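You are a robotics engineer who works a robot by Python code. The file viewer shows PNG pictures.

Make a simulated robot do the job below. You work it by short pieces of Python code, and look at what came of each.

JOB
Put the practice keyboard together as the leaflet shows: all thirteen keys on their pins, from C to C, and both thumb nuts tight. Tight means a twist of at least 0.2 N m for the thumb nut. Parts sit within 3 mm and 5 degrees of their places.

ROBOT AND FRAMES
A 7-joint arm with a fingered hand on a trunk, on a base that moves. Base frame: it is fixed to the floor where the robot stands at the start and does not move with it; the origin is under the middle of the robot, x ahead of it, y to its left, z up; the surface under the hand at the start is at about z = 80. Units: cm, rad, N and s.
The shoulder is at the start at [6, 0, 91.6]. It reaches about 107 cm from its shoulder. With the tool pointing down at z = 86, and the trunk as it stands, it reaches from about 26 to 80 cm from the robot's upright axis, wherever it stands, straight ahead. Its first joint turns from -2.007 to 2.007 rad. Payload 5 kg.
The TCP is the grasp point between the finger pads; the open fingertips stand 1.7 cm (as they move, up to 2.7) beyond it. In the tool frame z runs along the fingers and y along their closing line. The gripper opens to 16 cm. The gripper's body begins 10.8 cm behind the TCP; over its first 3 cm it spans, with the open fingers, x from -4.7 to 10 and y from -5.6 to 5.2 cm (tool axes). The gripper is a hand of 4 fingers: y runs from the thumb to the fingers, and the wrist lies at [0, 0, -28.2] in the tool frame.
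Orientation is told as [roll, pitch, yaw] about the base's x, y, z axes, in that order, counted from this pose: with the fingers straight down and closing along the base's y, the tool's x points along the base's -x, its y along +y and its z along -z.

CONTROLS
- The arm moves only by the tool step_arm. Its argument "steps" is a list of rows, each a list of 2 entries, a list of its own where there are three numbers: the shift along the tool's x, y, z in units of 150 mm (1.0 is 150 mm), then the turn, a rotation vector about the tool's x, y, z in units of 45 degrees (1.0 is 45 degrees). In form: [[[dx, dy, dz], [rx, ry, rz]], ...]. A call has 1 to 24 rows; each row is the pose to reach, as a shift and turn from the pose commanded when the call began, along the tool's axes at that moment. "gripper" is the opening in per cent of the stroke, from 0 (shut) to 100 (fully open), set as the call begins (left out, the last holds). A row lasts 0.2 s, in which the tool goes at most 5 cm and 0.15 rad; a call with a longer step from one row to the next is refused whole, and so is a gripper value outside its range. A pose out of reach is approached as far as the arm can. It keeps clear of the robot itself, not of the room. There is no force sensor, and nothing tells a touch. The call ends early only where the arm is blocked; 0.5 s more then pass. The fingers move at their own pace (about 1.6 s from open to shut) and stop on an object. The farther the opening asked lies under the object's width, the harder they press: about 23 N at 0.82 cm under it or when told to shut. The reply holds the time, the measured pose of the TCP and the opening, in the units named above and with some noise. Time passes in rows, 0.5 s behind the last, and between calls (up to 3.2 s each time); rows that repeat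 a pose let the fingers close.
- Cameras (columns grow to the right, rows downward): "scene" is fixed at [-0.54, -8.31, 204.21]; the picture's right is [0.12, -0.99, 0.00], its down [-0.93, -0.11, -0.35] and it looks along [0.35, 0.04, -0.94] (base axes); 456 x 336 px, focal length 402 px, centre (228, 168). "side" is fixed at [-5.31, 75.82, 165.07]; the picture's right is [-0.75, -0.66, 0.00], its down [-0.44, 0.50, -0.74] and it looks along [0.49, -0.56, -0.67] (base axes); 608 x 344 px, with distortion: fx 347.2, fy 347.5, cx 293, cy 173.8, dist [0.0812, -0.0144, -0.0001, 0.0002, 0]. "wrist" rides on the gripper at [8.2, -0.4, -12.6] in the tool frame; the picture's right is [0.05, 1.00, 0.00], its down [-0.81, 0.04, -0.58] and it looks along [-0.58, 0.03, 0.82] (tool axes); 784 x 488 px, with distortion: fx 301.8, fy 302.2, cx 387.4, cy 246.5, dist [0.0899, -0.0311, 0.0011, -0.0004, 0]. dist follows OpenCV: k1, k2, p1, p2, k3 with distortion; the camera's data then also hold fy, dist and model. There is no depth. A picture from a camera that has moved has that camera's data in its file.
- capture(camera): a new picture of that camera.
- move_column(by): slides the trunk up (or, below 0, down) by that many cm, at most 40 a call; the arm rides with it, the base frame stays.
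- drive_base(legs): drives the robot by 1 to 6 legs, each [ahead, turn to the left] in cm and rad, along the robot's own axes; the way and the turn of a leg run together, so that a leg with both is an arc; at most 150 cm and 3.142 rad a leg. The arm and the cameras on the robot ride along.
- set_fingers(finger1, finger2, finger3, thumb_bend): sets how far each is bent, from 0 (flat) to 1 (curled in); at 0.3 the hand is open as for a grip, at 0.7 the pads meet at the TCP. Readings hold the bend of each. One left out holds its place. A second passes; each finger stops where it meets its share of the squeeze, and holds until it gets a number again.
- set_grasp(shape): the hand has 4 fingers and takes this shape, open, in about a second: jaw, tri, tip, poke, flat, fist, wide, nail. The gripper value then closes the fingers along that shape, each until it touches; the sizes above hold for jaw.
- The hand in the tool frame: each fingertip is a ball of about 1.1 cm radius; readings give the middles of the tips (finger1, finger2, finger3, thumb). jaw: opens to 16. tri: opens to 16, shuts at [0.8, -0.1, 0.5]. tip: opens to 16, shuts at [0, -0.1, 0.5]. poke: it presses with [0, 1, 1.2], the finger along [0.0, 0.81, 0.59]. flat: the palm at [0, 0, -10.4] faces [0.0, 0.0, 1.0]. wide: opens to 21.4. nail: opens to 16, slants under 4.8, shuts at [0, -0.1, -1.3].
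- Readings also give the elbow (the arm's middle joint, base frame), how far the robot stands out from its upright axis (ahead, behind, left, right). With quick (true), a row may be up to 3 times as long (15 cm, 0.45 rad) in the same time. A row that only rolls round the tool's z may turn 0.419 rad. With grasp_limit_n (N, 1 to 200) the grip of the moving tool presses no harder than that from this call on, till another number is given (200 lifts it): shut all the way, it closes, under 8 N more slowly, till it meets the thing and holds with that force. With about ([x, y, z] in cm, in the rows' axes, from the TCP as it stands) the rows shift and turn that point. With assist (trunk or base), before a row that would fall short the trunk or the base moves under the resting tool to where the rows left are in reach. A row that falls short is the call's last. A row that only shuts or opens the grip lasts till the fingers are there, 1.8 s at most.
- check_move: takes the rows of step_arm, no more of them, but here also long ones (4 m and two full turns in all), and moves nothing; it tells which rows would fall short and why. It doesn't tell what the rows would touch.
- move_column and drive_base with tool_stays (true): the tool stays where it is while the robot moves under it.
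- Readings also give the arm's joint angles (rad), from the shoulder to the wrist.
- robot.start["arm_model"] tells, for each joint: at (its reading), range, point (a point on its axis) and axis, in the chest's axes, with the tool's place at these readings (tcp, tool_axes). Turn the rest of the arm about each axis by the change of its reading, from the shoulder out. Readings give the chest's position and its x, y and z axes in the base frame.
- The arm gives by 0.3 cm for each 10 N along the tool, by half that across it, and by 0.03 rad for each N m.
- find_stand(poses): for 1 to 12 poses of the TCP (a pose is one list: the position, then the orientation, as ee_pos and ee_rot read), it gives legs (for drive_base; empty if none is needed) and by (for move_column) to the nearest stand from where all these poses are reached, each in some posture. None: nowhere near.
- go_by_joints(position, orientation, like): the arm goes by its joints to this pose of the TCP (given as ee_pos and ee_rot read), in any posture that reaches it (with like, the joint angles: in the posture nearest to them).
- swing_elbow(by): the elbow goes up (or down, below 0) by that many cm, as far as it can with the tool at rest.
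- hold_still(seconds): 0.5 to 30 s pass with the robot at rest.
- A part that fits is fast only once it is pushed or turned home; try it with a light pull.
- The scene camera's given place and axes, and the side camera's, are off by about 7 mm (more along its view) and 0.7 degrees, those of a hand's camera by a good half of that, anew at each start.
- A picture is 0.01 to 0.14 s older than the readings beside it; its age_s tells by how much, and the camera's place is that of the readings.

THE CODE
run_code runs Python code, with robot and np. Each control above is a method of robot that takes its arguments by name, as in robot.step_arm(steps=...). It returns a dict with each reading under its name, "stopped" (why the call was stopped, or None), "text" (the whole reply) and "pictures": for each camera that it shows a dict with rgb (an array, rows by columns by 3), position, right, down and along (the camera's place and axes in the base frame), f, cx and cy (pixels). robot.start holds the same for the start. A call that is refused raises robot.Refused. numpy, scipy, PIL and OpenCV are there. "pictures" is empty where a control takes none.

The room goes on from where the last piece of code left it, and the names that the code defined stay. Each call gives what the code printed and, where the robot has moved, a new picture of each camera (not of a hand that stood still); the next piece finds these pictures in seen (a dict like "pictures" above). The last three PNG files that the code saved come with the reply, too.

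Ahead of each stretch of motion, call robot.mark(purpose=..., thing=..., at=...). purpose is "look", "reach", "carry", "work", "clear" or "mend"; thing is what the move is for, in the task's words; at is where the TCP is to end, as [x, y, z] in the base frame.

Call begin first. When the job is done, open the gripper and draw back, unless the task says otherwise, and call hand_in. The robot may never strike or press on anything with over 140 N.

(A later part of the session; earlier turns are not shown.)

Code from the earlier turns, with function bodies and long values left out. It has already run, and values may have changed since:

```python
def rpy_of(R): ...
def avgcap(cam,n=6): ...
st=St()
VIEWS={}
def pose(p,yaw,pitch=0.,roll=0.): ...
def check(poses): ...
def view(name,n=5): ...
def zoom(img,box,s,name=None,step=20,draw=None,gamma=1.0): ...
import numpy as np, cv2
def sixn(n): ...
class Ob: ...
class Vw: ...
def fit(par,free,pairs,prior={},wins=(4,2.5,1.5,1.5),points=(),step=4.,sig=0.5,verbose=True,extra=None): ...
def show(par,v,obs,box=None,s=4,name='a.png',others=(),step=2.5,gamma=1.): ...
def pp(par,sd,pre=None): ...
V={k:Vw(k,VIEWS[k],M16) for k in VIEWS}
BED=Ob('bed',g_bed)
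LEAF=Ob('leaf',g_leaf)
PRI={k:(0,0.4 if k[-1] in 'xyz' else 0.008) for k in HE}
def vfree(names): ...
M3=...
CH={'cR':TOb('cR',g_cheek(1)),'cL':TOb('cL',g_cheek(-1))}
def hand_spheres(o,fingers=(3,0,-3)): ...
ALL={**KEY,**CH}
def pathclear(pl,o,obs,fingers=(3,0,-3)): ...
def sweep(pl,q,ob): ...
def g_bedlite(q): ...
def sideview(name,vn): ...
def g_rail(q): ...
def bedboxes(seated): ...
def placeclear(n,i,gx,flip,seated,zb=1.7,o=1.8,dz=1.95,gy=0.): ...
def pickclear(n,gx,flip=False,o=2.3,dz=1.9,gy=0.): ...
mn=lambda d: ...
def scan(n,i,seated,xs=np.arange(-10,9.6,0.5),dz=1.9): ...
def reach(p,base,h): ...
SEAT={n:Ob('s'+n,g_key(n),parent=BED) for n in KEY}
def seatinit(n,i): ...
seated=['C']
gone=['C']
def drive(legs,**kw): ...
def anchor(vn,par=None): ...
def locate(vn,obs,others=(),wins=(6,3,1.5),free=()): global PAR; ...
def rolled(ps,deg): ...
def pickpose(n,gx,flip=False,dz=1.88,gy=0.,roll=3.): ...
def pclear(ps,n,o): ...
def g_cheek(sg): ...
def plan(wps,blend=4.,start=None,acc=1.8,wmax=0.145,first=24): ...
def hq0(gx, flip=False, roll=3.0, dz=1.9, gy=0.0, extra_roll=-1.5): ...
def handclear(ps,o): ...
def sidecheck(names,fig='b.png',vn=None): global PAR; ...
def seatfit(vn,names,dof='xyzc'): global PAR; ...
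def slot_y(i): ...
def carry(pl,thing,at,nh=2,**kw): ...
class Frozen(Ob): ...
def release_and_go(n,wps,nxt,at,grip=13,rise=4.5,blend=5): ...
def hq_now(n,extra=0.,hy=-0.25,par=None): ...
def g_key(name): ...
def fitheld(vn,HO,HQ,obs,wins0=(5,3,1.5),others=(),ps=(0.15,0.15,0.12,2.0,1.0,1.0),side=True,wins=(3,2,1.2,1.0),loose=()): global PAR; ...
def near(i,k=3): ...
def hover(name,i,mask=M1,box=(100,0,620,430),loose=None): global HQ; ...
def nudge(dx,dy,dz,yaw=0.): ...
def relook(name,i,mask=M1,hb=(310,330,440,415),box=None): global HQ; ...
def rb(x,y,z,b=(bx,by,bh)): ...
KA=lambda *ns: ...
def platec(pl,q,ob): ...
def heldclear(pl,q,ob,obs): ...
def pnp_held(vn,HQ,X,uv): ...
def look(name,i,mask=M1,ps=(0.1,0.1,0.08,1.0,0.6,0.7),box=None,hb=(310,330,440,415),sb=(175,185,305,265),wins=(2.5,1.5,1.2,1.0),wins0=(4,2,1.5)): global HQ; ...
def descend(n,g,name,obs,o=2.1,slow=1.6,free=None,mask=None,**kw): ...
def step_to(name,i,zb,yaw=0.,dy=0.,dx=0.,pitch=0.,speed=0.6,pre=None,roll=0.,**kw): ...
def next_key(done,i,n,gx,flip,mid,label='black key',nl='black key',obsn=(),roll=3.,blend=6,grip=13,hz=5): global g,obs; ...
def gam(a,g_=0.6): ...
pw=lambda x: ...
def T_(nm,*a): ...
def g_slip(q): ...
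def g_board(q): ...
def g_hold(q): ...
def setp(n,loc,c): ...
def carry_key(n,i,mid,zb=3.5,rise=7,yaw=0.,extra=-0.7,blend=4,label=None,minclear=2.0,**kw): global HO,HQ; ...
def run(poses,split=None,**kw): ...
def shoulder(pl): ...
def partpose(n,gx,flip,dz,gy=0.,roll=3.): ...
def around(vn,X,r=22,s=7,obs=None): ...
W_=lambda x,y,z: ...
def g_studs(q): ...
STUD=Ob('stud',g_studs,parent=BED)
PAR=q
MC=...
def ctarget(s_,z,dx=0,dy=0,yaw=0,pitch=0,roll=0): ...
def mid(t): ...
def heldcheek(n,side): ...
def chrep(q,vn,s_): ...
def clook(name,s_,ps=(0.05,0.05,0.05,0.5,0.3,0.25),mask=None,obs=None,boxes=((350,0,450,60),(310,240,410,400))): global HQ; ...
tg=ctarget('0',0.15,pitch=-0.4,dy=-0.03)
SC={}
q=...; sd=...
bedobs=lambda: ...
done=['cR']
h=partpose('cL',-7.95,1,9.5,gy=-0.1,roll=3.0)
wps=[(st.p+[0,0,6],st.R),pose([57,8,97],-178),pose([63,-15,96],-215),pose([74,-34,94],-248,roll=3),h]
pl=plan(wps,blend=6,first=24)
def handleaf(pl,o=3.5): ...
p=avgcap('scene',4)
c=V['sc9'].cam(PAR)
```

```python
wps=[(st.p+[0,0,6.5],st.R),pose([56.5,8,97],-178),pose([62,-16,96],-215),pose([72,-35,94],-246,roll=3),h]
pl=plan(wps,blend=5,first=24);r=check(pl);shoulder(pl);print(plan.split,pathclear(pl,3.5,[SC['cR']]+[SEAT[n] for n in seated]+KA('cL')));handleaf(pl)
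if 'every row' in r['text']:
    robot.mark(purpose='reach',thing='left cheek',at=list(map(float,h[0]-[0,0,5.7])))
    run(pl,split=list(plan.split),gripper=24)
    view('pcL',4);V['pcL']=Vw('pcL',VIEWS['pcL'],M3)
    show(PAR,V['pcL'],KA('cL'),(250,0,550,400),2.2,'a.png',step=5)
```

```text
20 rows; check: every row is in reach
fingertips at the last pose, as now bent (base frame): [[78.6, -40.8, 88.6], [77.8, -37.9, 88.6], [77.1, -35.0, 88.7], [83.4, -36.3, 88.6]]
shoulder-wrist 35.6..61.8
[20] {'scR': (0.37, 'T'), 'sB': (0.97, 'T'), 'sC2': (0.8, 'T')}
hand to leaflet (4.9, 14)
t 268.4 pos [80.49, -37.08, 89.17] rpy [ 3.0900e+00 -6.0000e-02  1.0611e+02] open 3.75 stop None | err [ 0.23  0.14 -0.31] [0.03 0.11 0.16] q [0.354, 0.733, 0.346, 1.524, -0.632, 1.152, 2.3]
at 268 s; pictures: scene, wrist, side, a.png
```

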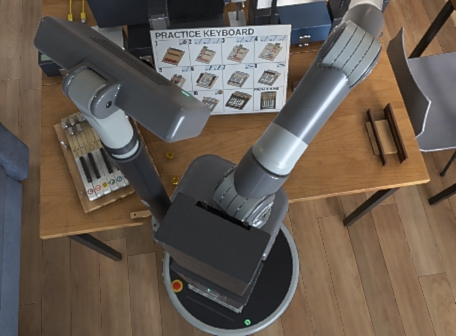

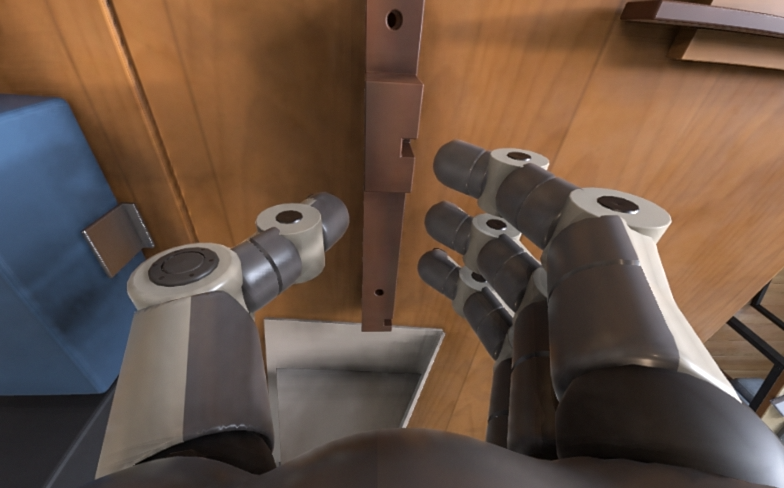

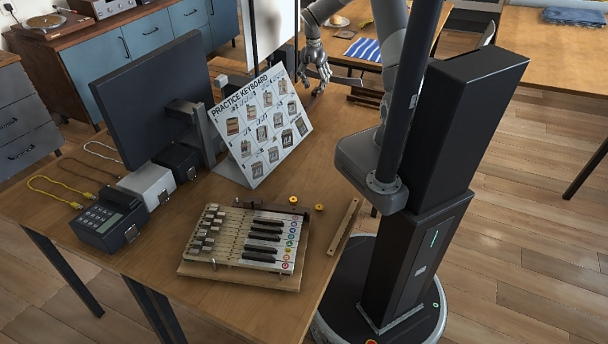

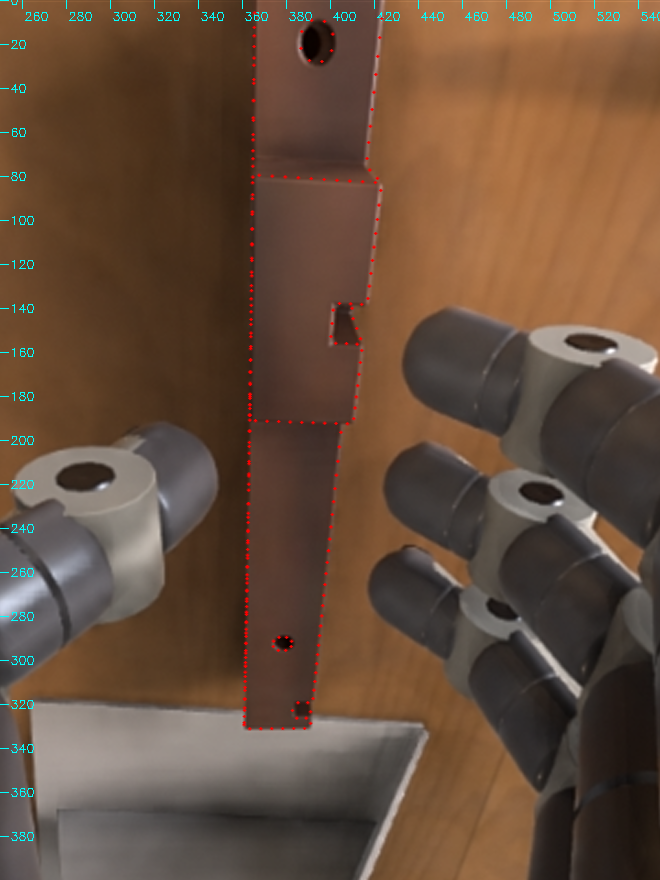

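```python
locate('pcL',KA('cL'),wins=(4,2,1.3))
g=partpose('cL',-8.0,1,3.65,gy=-0.1,roll=3.0)
descend('cL',g,'gcL',KA('cL'),o=3.7,mask=M3,slow=1.2)
show(PAR,V['gcL'],KA('cL'),(250,0,550,410),2.2,'a.png',step=5)
```

```text
pcL/cL n=280 med 0.31 in0.5 0.68;
pcL~x=0.047(0.010) pcL~y=-0.018(0.009) pcL~z=0.045(0.021) pcL~a=-0.043(0.080) pcL~b=0.063(0.090) pcL~c=0.099(0.030)
anchor shift [ 0.338  0.095 -0.276] rot [-0.02  0.13  0.37]
clear {}
5 rows; check: every row is in reach
fingertips at the last pose, as now bent (base frame): [[78.1, -40.8, 83.0], [77.3, -38.0, 82.9], [76.5, -35.1, 83.0], [83.2, -36.3, 82.9]]
t 269.8 pos [80.33, -37.17, 83.69] rpy [  3.04  -0.11 105.77] open 3.75 stop None | err [0.08 0.   0.16] [ 0.1   0.07 -0.18] q [0.356, 0.813, 0.342, 1.546, -0.642, 1.035, 2.377]
  gcL/cL n=214 med 0.22 in0.5 0.74;
moved {'cL.x': -0.02, 'cL.y': -0.02, 'cL.c': -0.14}
gcL~x=0.007(0.083) gcL~y=0.007(0.083) gcL~z=-0.016(0.012) gcL~a=-0.162(0.055) gcL~b=0.054(0.087) gcL~c=0.007(0.112)
anchor shift [0.087 0.04  0.059] rot [-0.08  0.05 -0.14]
TCP in part frame [-8.03 -0.01  3.61] rpy [3.0700e+00 6.0000e-02 1.0581e+02]
at 270 s; pictures: scene, wrist, side, a.png
```

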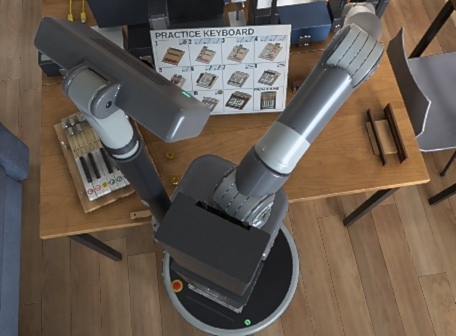

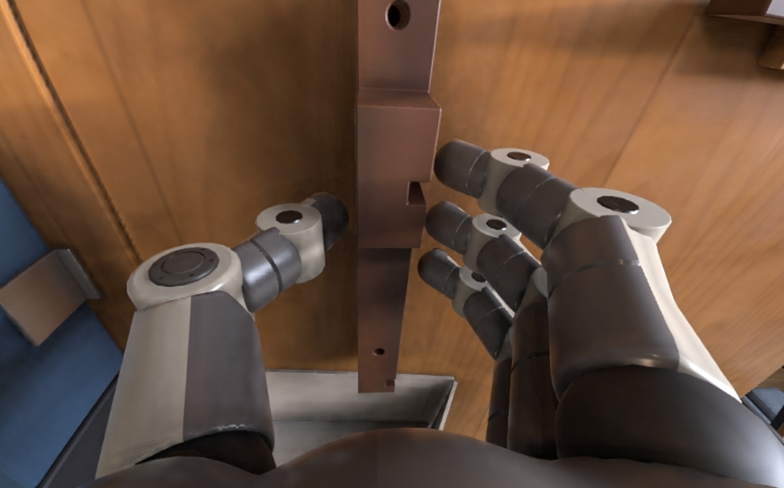

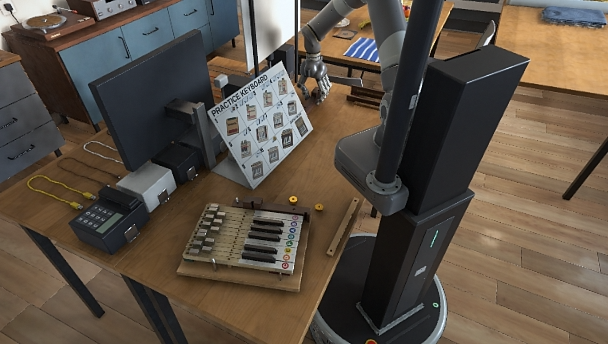

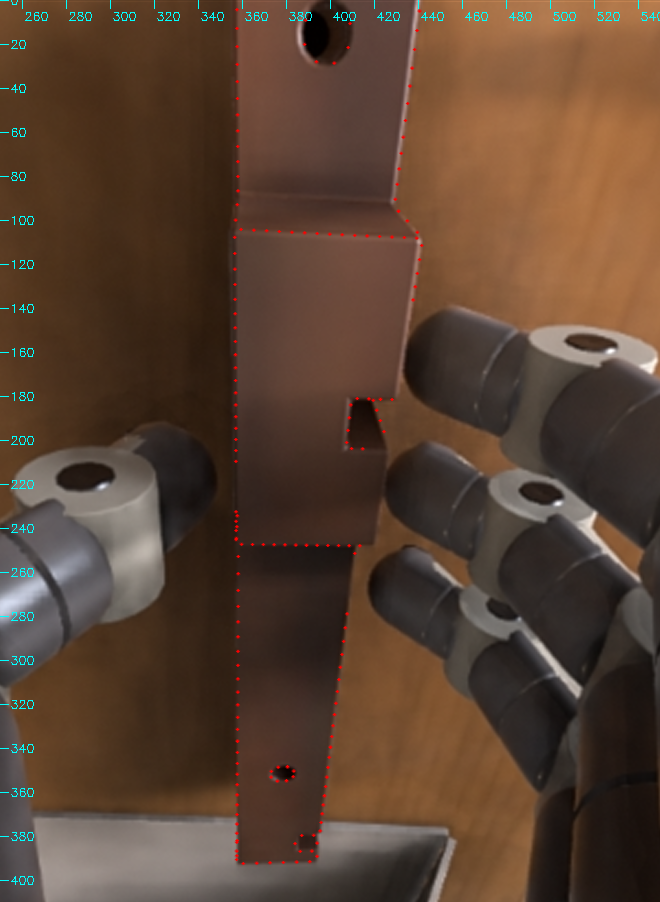

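```python
HO=heldcheek('cL',-1)
HQ=hq_now('cL',extra=0.6,hy=-0.18)
ax=ALL['cL'].T(PAR)[1][:,0]
lift=plan([(st.p+[0,0,1.5],st.R,1.5),(st.p+[-1,0,6]+ax*1.0,st.R,2.4)],blend=1);sweep(lift,HQ,HO)
robot.mark(purpose='carry',thing='left cheek',at=list(map(float,ctarget('1',0.5)[0])))
run([(st.p,st.R)]*3+lift,gripper=11)
gone.add('cL') if isinstance(gone,set) else gone.append('cL')
view('cLl',4);V['cLl']=Vw('cLl',VIEWS['cLl'],MC)
HQ=fitheld('cLl',HO,HQ,KA('slip','board','hold'),side=False,ps=(0.2,0.2,0.15,2,2,1),wins=(6,3,1.5,1.2))
show(HQ,V['cLl'],[HO],(280,0,560,410),2.3,'a.png',step=5)
```

```text
expected in hand [-8.02 -0.18 -3.53] [2.5e+00 1.0e-01 1.8e+02]
held part/hand to leaflet 3.3, to shoulder axis 50.1
t 272.3 pos [79.48, -38.04, 89.58] rpy [  2.75  -0.46 105.83] open 2.42 stop None | err [-0.12  0.05 -0.01] [ 0.59 -0.16  0.02] q [0.382, 0.717, 0.347, 1.543, -0.62, 1.145, 2.281]
H.x=-7.992(0.008) H.y=-0.327(0.006) H.z=-3.591(0.015) H.a=3.676(0.076) H.b=-0.159(0.053) H.c=180.292(0.020) cLl~x=0.073(0.044) cLl~y=-0.007(0.030) cLl~z=0.100(0.061) cLl~a=0.018(0.107) cLl~b=0.052(0.107) cLl~c=0.000(0.061)
H:0.21 slip:0.54 hold:0.10
at 272 s; pictures: scene, wrist, side, a.png
```

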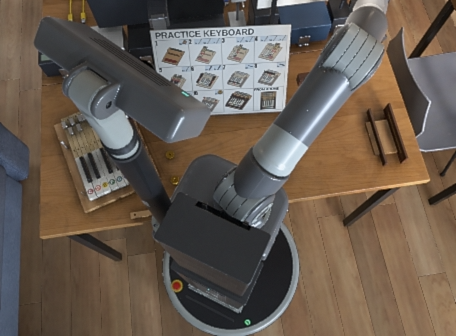

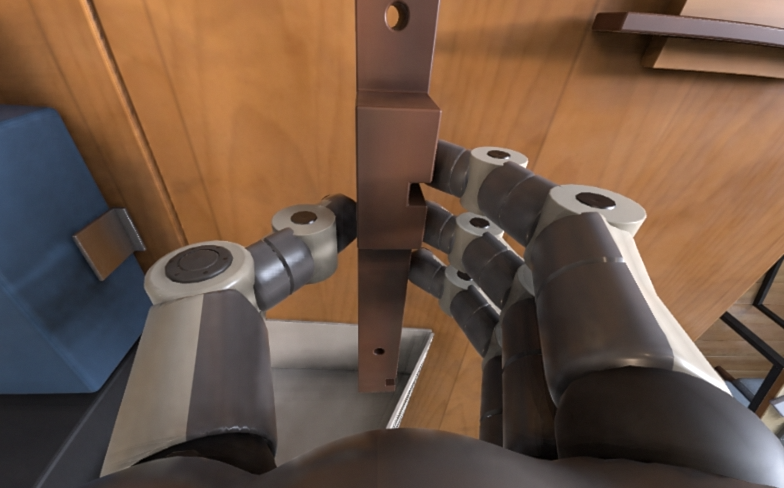

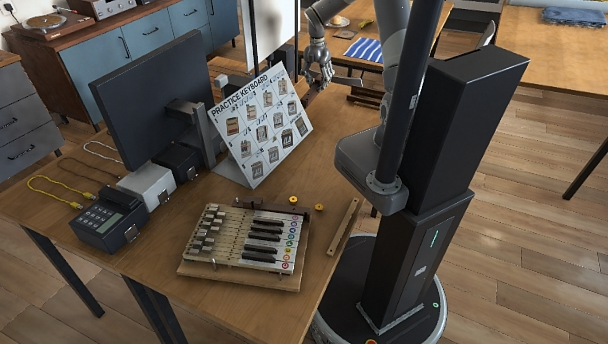

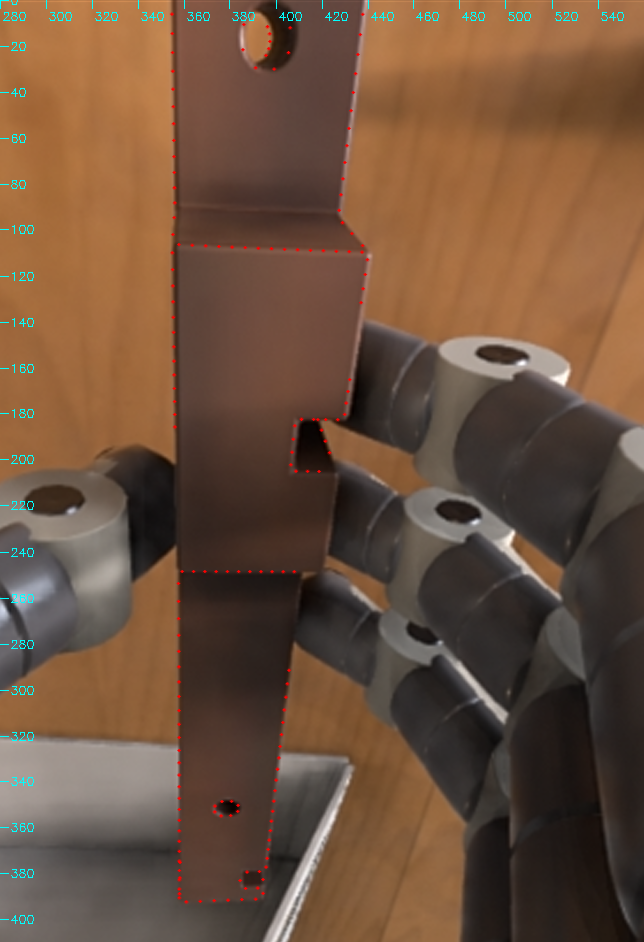

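```python
tg=ctarget('1',5.9,dy=-2.6);print(tg[0],np.degrees(rpy_of(tg[1])))
wps=[pose([72,-38,97],120,roll=3),pose([62,-22,106.5],155,roll=3),pose([59,0,108.5],185,roll=3),pose([53.5,19,108],203,roll=3),(tg[0]+[1.2,-2,6.5],tg[1]),(*tg,2.0)]
pl=plan(wps,blend=6,first=24);r=check(pl);shoulder(pl);sweep(pl,HQ,HO);platec(pl,HQ,HO);handleaf(pl,2.6);heldclear(pl,HQ,HO,KA('slip','board','hold')+[SC['cR']]+[SEAT[n] for n in seated]);print(plan.split)
```

```text
[39.64458485 43.05167373 92.4981701 ] [ 3.67701096e+00 -1.39633566e-01 -1.48929451e+02]
30 rows; check: every row is in reach
fingertips at the last pose, as now bent (base frame): [[43.1, 42.7, 92.3], [40.6, 41.2, 92.3], [38.0, 39.6, 92.3], [38.2, 45.0, 92.2]]
shoulder-wrist 41.7..60.9
held part/hand to leaflet 3.7, to shoulder axis 18.8
to trunk plate 3.0
hand to leaflet (10.2, 5)
held part to others {}
[15, 15]
at 272 s; pictures: scene, wrist, side
```

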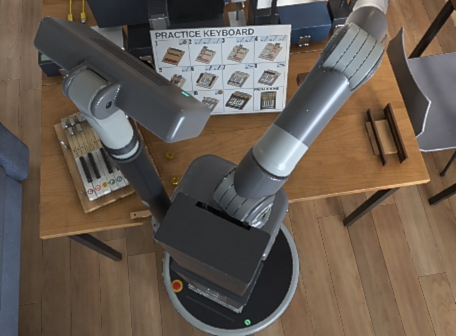

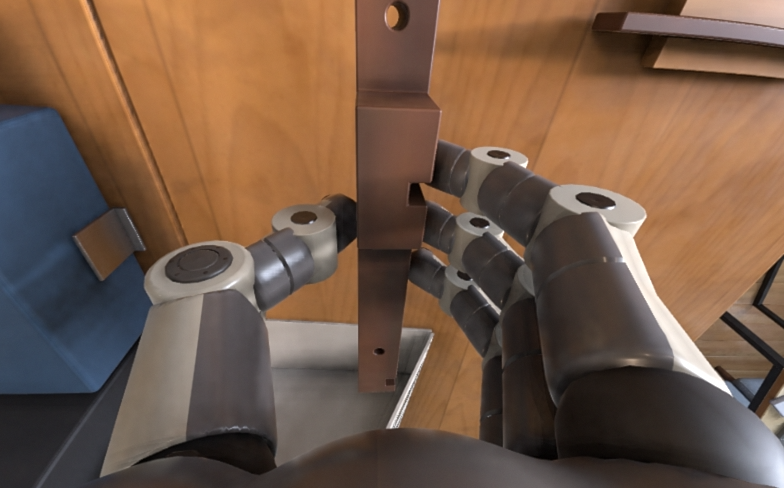

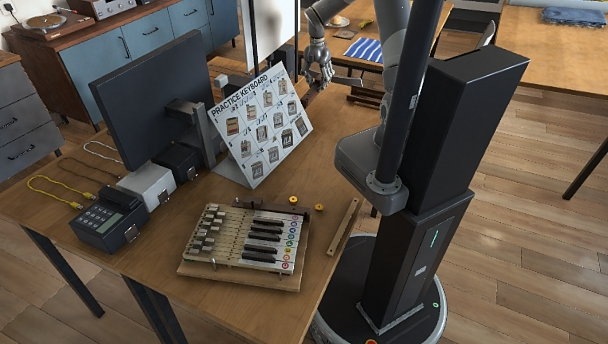

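```python
tg=ctarget('1',5.6)
wps=[pose([72,-38,97],120,roll=3),pose([62,-22,106.5],155,roll=3),pose([59,0,108.5],185,roll=3),pose([53.5,19,108],203,roll=3),(tg[0]+[1.0,-1.5,6.5],tg[1]),(*tg,2.0)]
pl=plan(wps,blend=6,first=24);r=check(pl);platec(pl,HQ,HO)
if 'every row' in r['text']:
    run(pl,split=list(plan.split))
    clook('hcL','1',ps=(0.1,0.1,0.1,0.7,0.6,0.4))
    a=show(HQ,V['hcL'],[HO,STUD]+bedobs(),(280,0,700,410),2.4,'b.png',step=5)
```

```text
30 rows; check: every row is in reach
fingertips at the last pose, as now bent (base frame): [[41.8, 44.9, 92.0], [39.2, 43.4, 92.0], [36.6, 41.8, 92.0], [36.9, 47.2, 91.9]]
to trunk plate 3.0
t 275.7 pos [57.29, 4.79, 108.58] rpy [   2.69    0.46 -170.51] open 2.39 stop None | err [-0.28 -0.13  0.21] [ 0.38 -0.4  -0.15] q [0.08, -0.274, 0.775, 2.201, -0.223, 1.349, 1.295]
t 279.1 pos [38.22, 45.2, 92.35] rpy [ 3.5500e+00  6.0000e-02 -1.4891e+02] open 2.39 stop None | err [-0.07 -0.07  0.15] [ 0.21 -0.1   0.02] q [-1.098, 0.757, 0.887, 1.681, -1.047, 1.288, 2.546]
H.x=-8.120(0.009) H.y=-0.308(0.007) H.z=-3.384(0.015) H.a=3.653(0.092) H.b=-0.858(0.042) H.c=180.307(0.022) hcL~x=-0.045(0.008) hcL~y=-0.011(0.007) hcL~z=-0.157(0.011) hcL~a=0.004(0.040) hcL~b=-0.065(0.047) hcL~c=-0.141(0.024)
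H:0.35 stud:0.59 bed:0.22 sC:1.14 sE:0.28 sD:0.17 sF:0.49 sG:0.43 sA:0.30 sB:0.36 sC2:0.45 sk2:0.32 sk3:0.27 sk1:0.19 sk4:0.22 sk5:0.42 scR:0.58 H:0.21
rear hole - stud [0.076 0.016 5.843] front hole - peg [0.101 0.024 5.531] rpy [ 0.11 -1.   -0.08]
anchor shift [-0.074 -0.014 -0.008] rot [ 0.27 -0.19 -0.09]
at 279 s; pictures: scene, wrist, side, a.png, b.png
```

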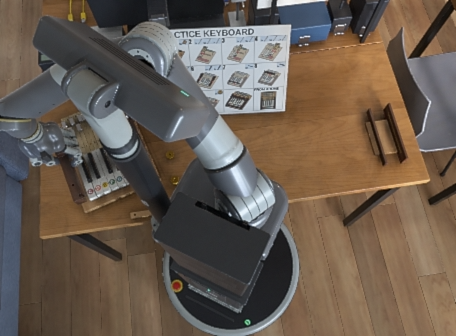

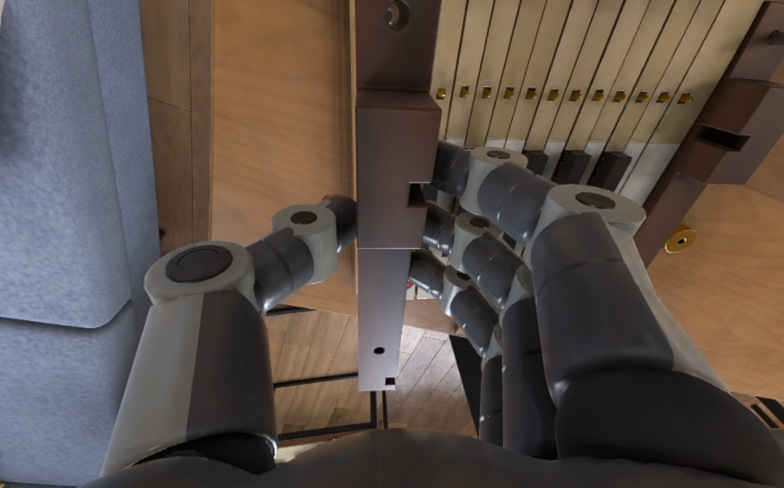

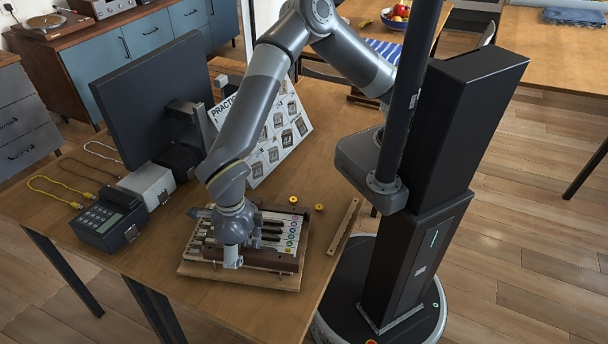

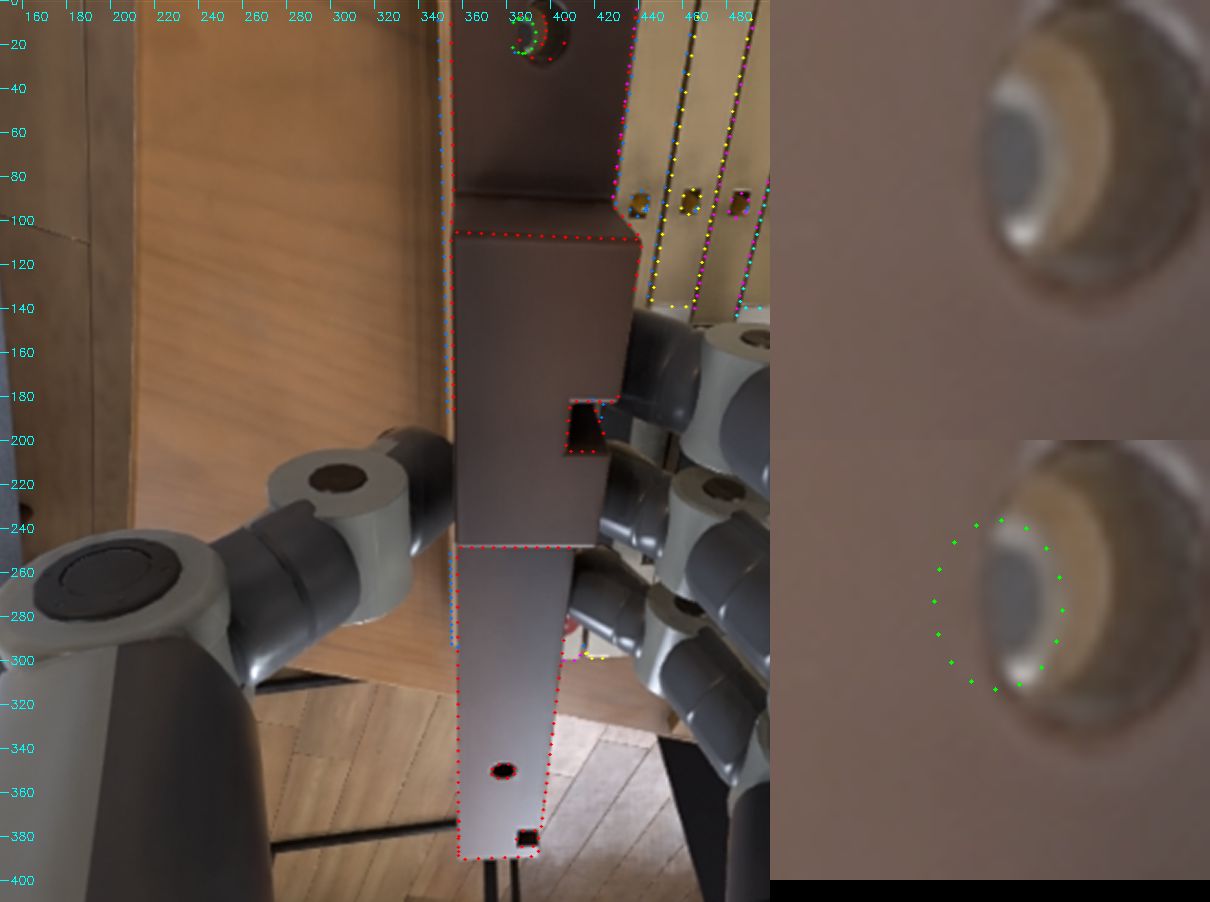

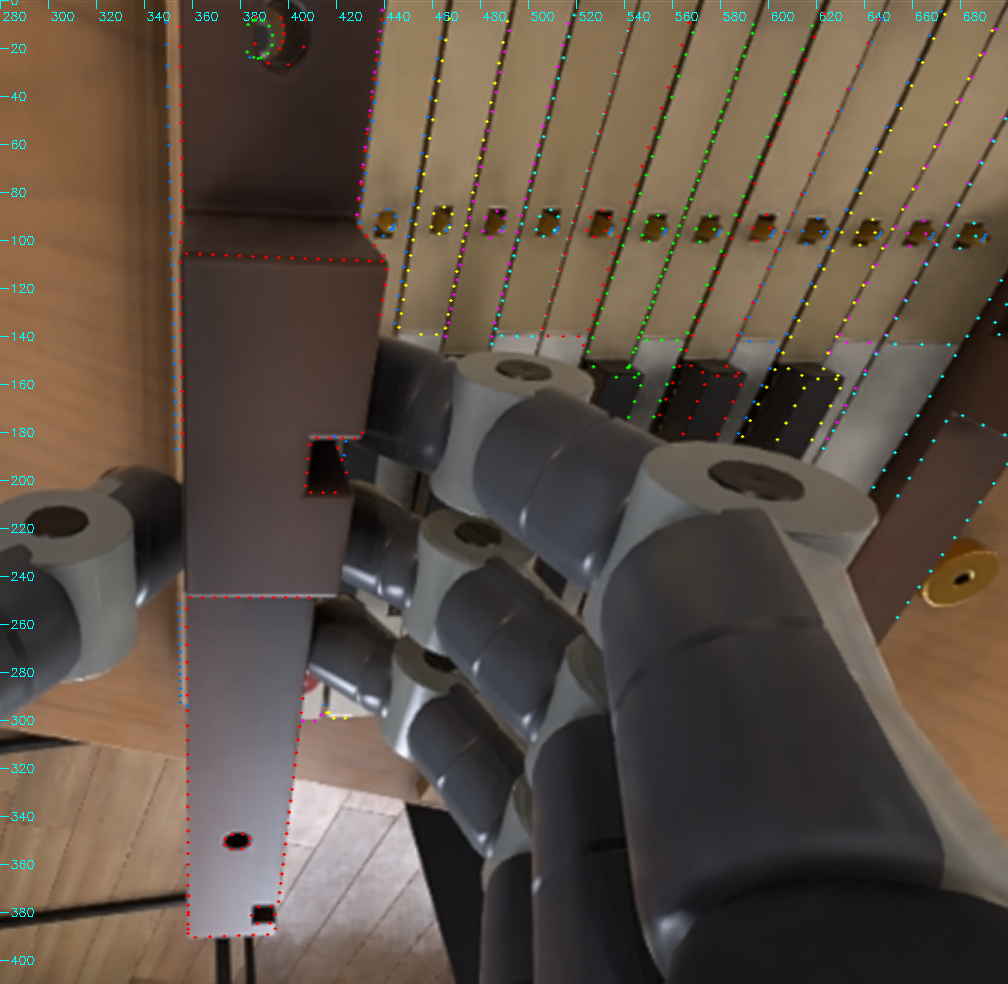

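```python
run(plan([(*ctarget('1',4.85,dx=0.02),0.45)]))
clook('hcL2','1',ps=(0.08,0.08,0.08,0.5,0.4,0.3))
show(HQ,V['hcL2'],[HO,STUD],(370,0,420,40),16,'b.png',step=2,gamma=0.6)
```

```text
t 279.9 pos [38.2, 45.25, 91.52] rpy [   3.44   -1.15 -148.8 ] open 2.44 stop None | err [-0.03  0.    0.18] [0.03 0.38 0.19] q [-1.096, 0.778, 0.881, 1.672, -1.042, 1.286, 2.534]
H.x=-8.131(0.009) H.y=-0.286(0.007) H.z=-3.368(0.014) H.a=3.470(0.081) H.b=-0.735(0.041) H.c=180.158(0.020) hcL2~x=-0.044(0.007) hcL2~y=-0.085(0.006) hcL2~z=-0.104(0.010) hcL2~a=-0.029(0.038) hcL2~b=-0.115(0.043) hcL2~c=-0.029(0.022)
H:0.28 stud:0.16 bed:0.16 sC:0.14 sE:0.39 sD:0.18 sF:0.52 sG:0.43 sA:0.27 sB:0.31 sC2:0.32 sk2:0.33 sk3:0.26 sk1:0.17 sk4:0.18 sk5:0.42 scR:0.76 H:0.28
rear hole - stud [-0.029 -0.012  4.916] front hole - peg [-6.000e-03 -4.000e-03  4.989e+00] rpy [-0.08  0.23 -0.08]
anchor shift [-0.036 -0.041  0.066] rot [0.03 0.16 0.13]
at 280 s; pictures: scene, wrist, side, a.png, b.png
```

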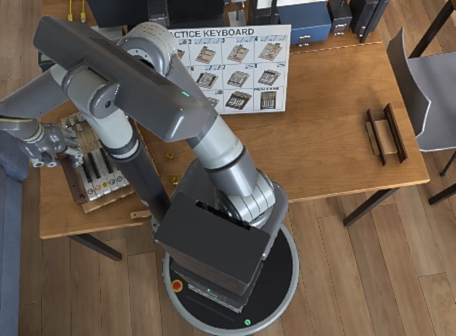

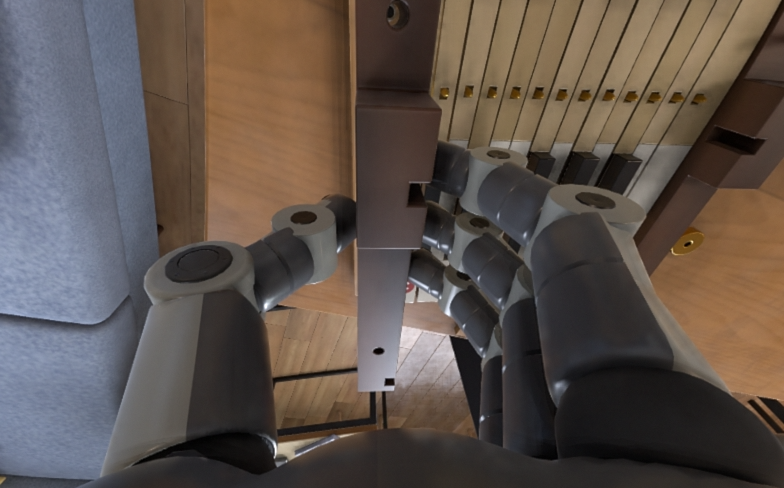

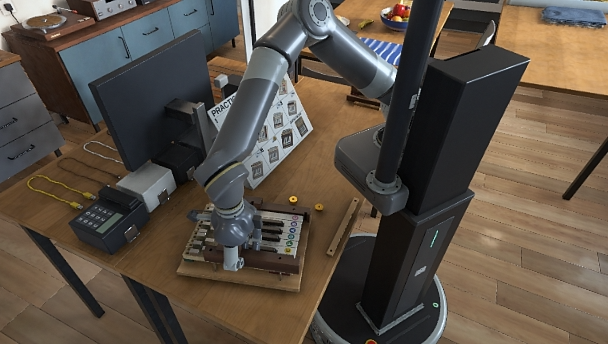

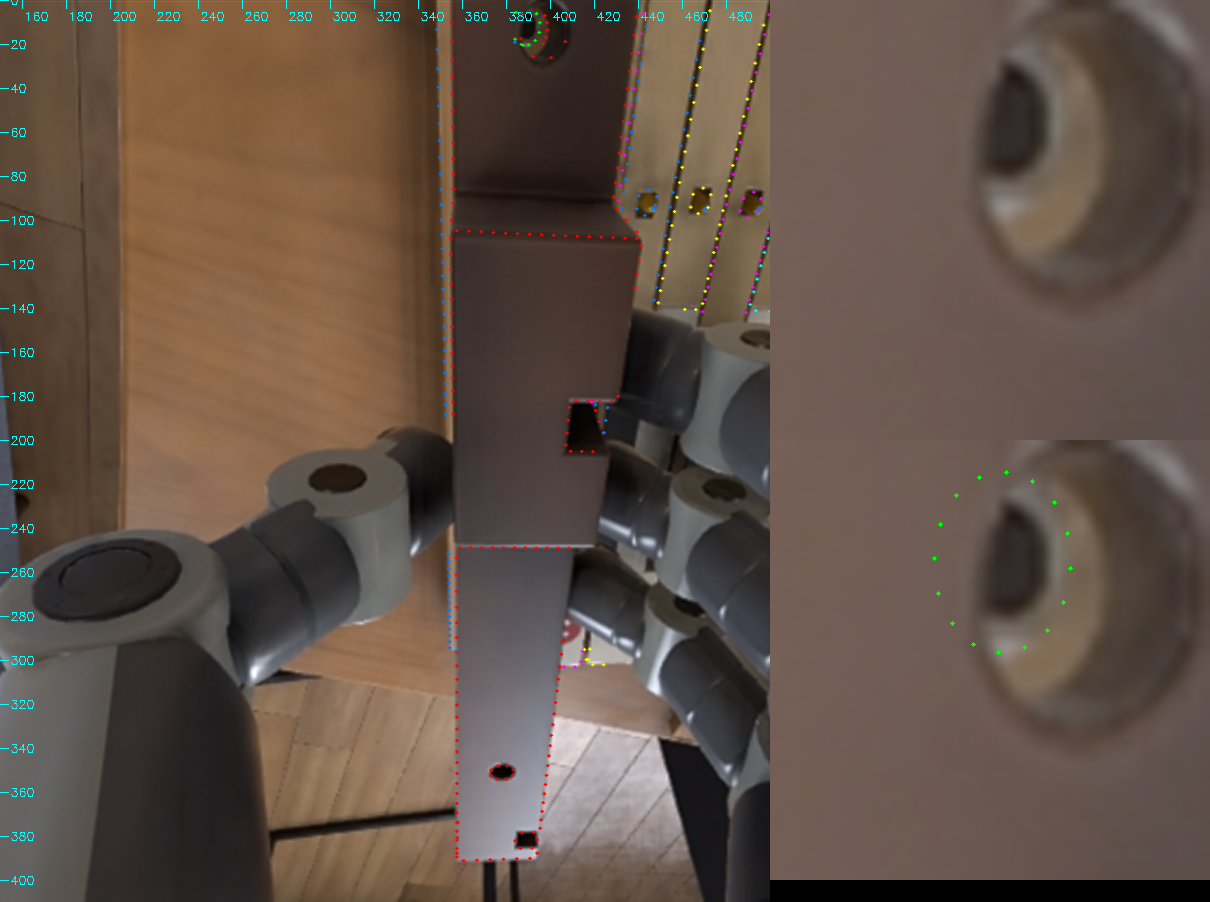

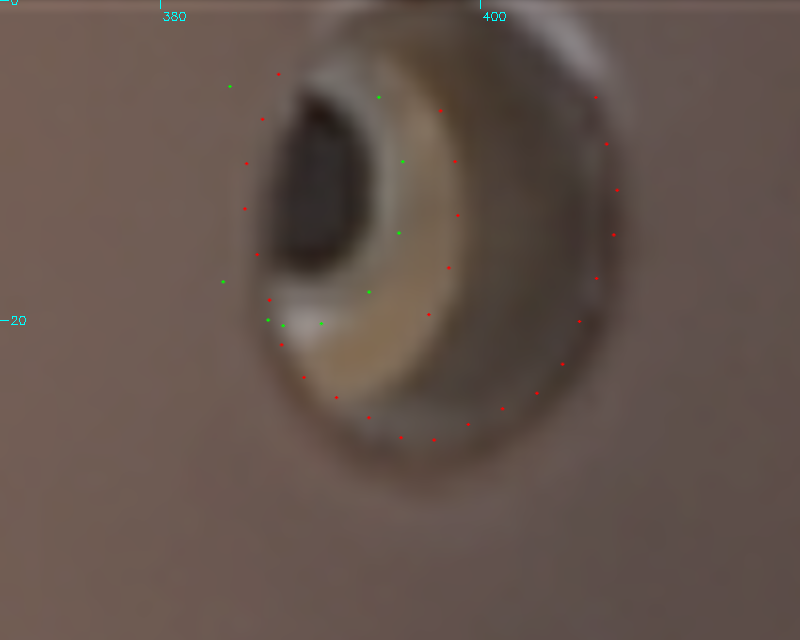

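```python
run(plan([(*ctarget('1',4.75,dx=0.04),0.3),(*ctarget('1',3.9,dx=0.04),0.45),(*ctarget('1',2.7,dx=0.03),0.7)],blend=0.2))
HO=Ob('H',CH['cL'].gf,held=True)
clook('hcL3','1',ps=(0.05,0.05,0.05,0.4,0.5,0.3))
```

```text
t 281.4 pos [38.21, 45.16, 89.15] rpy [   3.5    -1.03 -148.85] open 2.44 stop None | err [-0.02 -0.07 -0.01] [-0.18  0.25 -0.02] q [-1.112, 0.806, 0.859, 1.684, -1.052, 1.241, 2.567]
H.x=-8.162(0.010) H.y=-0.279(0.007) H.z=-3.325(0.016) H.a=3.351(0.091) H.b=-1.003(0.043) H.c=180.157(0.020) hcL3~x=0.020(0.005) hcL3~y=0.034(0.004) hcL3~z=-0.000(0.008) hcL3~a=-0.119(0.028) hcL3~b=0.049(0.035) hcL3~c=-0.076(0.019)
H:0.22 bed:0.16 sC:0.18 sE:0.31 sD:0.25 sF:0.71 sG:0.42 sA:0.28 sB:0.26 sC2:0.34 sk2:0.42 sk3:0.24 sk1:0.18 sk4:0.19 sk5:0.32 scR:0.80 H:0.27
rear hole - stud [ 0.016 -0.027  2.684] front hole - peg [ 0.039 -0.014  2.725] rpy [-0.2   0.13 -0.1 ]
anchor shift [-0.014 -0.019 -0.003] rot [-0.28  0.3  -0.06]
at 281 s; pictures: scene, wrist, side, a.png
```

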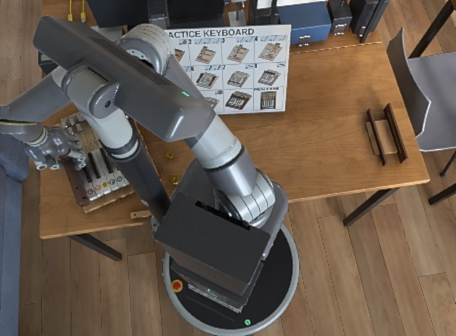

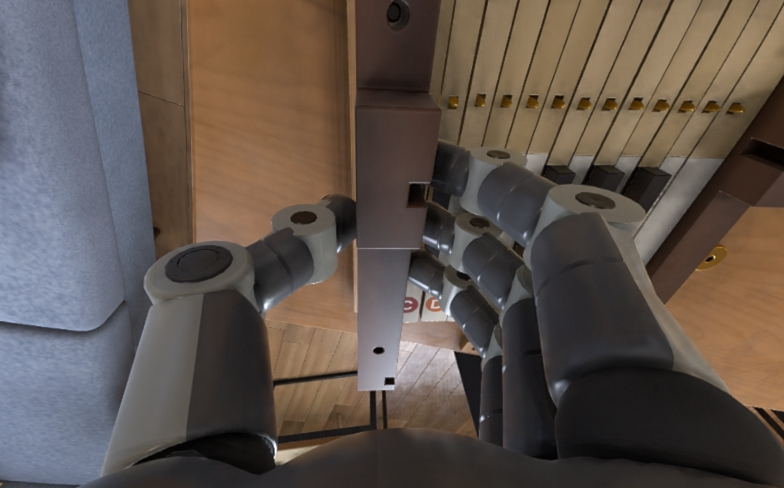

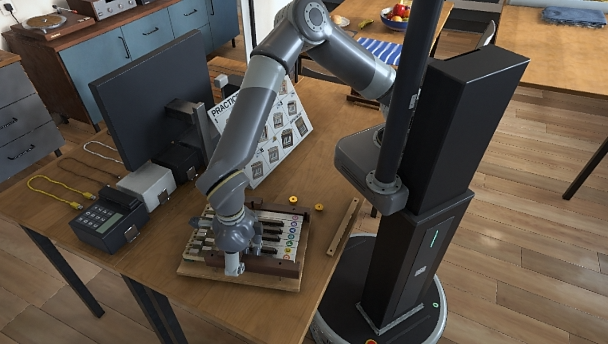

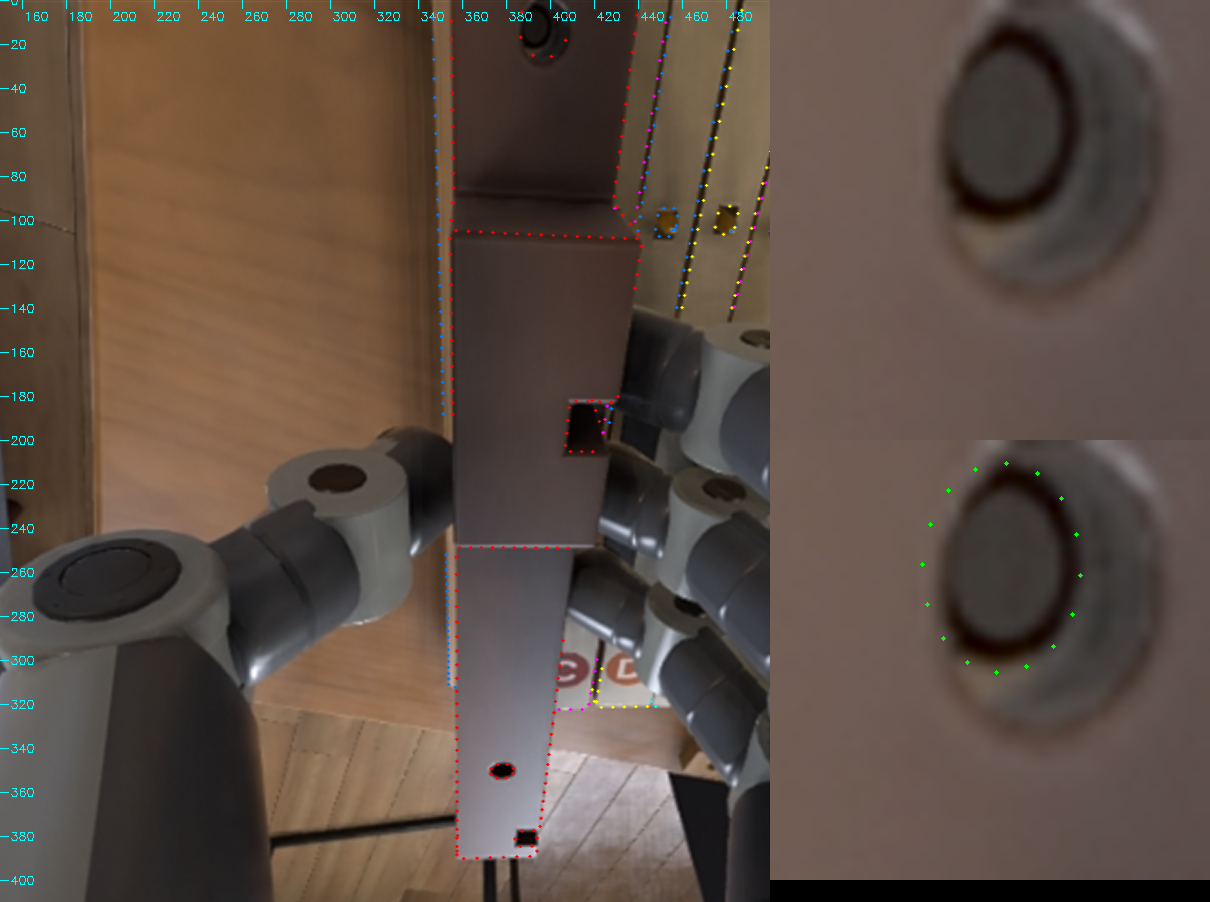

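```python
for z in (1.2,1.0,0.8,0.6): print(z,handclear(ctarget('1',z),2.45),handclear(ctarget('1',z),3.3))
run(plan([(*ctarget('1',1.9,dx=0.03),0.5),(*ctarget('1',1.05,dx=0.03),0.5)],blend=0.2))
clook('hcL4','1',ps=(0.05,0.05,0.05,0.4,0.5,0.3));print(handclear((st.p,st.R),2.45),handclear((st.p,st.R),3.3))
```

```text
1.2 {'k4': (0.38, '2')} {'k4': (0.28, '2')}
1.0 {'k4': (0.2, '2')} {'k4': (0.08, '2')}
0.8 {'C': (0.9, '1'), 'k4': (0.03, '2')} {'C': (0.93, '1'), 'k4': (-0.11, '2')}
0.6 {'pins': (1.0, '1'), 'C': (0.7, '1'), 'k4': (-0.13, '2')} {'C': (0.73, '1'), 'k4': (-0.31, '2')}
t 282.6 pos [38.13, 45.22, 87.28] rpy [   3.5    -1.03 -148.85] open 2.45 stop None | err [-0.08 -0.   -0.22] [-0.14 -0.04 -0.01] q [-1.122, 0.831, 0.84, 1.689, -1.061, 1.208, 2.59]
H.x=-8.159(0.011) H.y=-0.280(0.009) H.z=-3.334(0.017) H.a=3.379(0.103) H.b=-0.831(0.047) H.c=180.155(0.023) hcL4~x=0.059(0.004) hcL4~y=0.007(0.004) hcL4~z=0.143(0.007) hcL4~a=-0.159(0.024) hcL4~b=0.142(0.029) hcL4~c=-0.058(0.017)
H:0.21 stud:0.67 bed:0.18 sC:0.14 sE:0.20 sD:0.24 sF:0.60 sG:0.40 sA:0.28 sB:0.43 sC2:0.33 sk2:0.38 sk3:0.23 sk1:0.24 sk4:0.25 sk5:0.25 scR:0.51 H:0.33
rear hole - stud [ 0.049 -0.012  1.001] front hole - peg [0.072 0.01  1.113] rpy [-0.15  0.36 -0.13]
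anchor shift [ 0.025  0.023 -0.012] rot [-0.25  0.07 -0.06]
{'k4': (0.24, '2')} {'k4': (0.13, '2')}
at 283 s; pictures: scene, wrist, side, a.png
```

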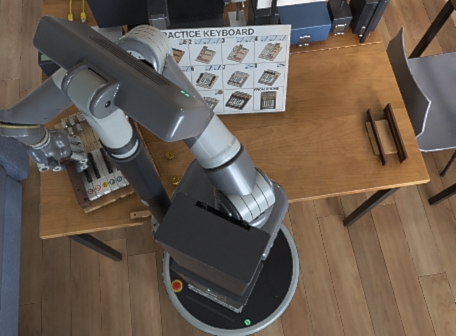

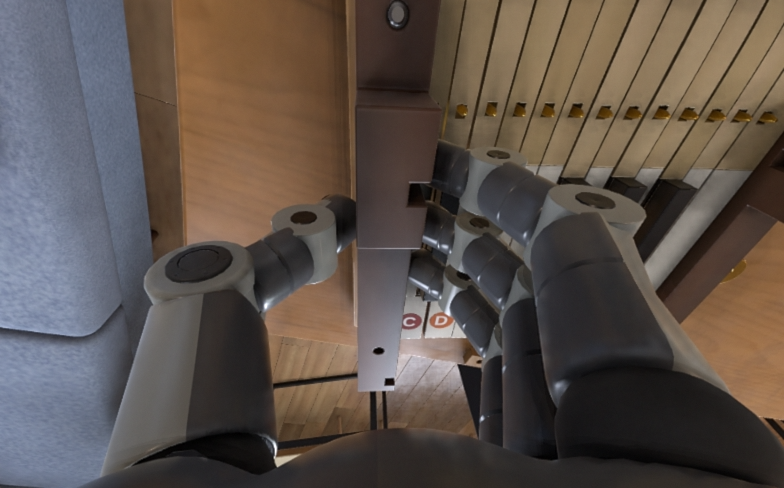

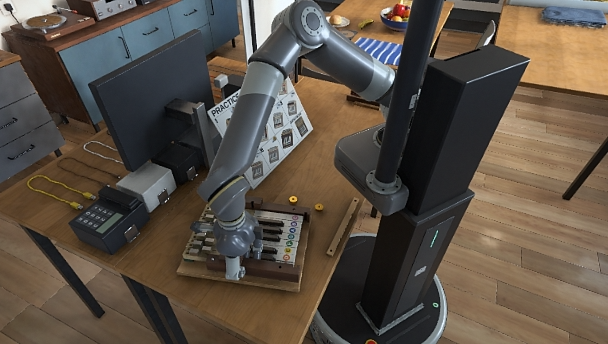

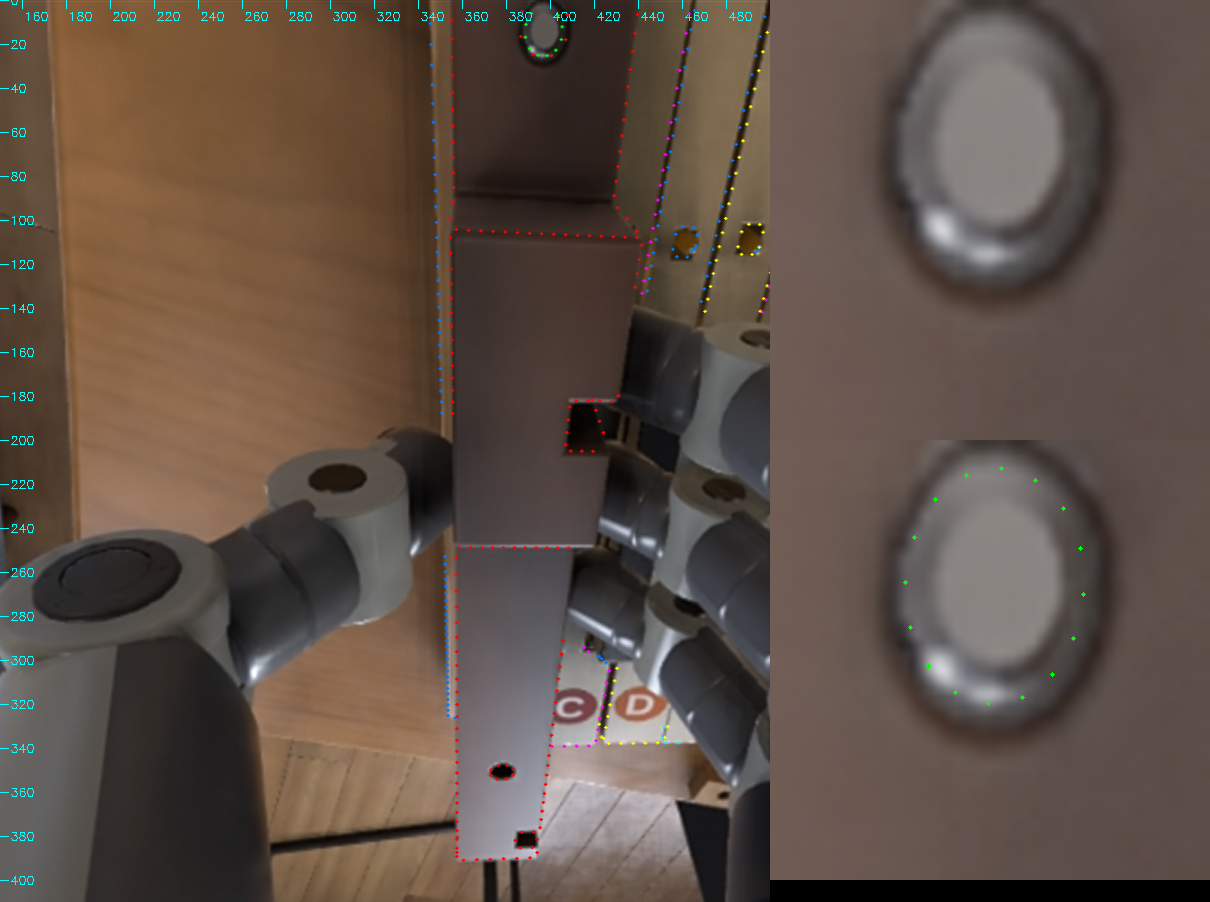

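```python
robot.mark(purpose='clear',thing='left cheek',at=list(map(float,st.p+[0,0,5])))
run([(st.p+[0,0,0.08],st.R)]*2,gripper=20)
view('scL',4);V['scL']=Vw('scL',VIEWS['scL'],M3)
done.append('cL')
q,sd=fit(PAR,vfree(['scL'])+sixn('scL.'),[(V['scL'],[STUD]+bedobs(),[])],{**PRI,**{k:(PAR[k],0.2 if k[-1] in 'xyz' else 0.01) for k in sixn('scL.')}},wins=(4,2,1.2),verbose=False);pp(q,sd,('scL',))
PAR.update({k:q[k] for k in sixn('scL~')+['scL.x','scL.y','scL.c']});anchor('scL')
show(q,V['scL'],[STUD]+bedobs(),(280,0,700,410),2.2,'a.png',step=5)
sideview('scLs','scL');show(PAR,V['scLs'],[SC['cL'],SC['cR'],STUD],(170,185,320,295),7,'b.png',step=3)
```

```text
t 283.8 pos [38.15, 45.34, 87.54] rpy [   3.55   -1.15 -148.74] open 3.1 stop None | err [-0.09  0.09 -0.03] [-0.   -0.04  0.17] q [-1.122, 0.831, 0.841, 1.688, -1.059, 1.211, 2.588]
scL~x=-0.019(0.005) scL~y=-0.110(0.004) scL~z=-0.036(0.008) scL~a=-0.046(0.030) scL~b=0.098(0.032) scL~c=-0.097(0.020) scL.x=3.272(0.015) scL.y=2.231(0.015) scL.z=-0.400(0.056) scL.a=0.217(0.160) scL.b=1.872(0.148) scL.c=0.059(0.040)
anchor shift [-0.073 -0.02  -0.027] rot [0.02 0.08 0.02]
at 284 s; pictures: scene, wrist, side, a.png, b.png
```

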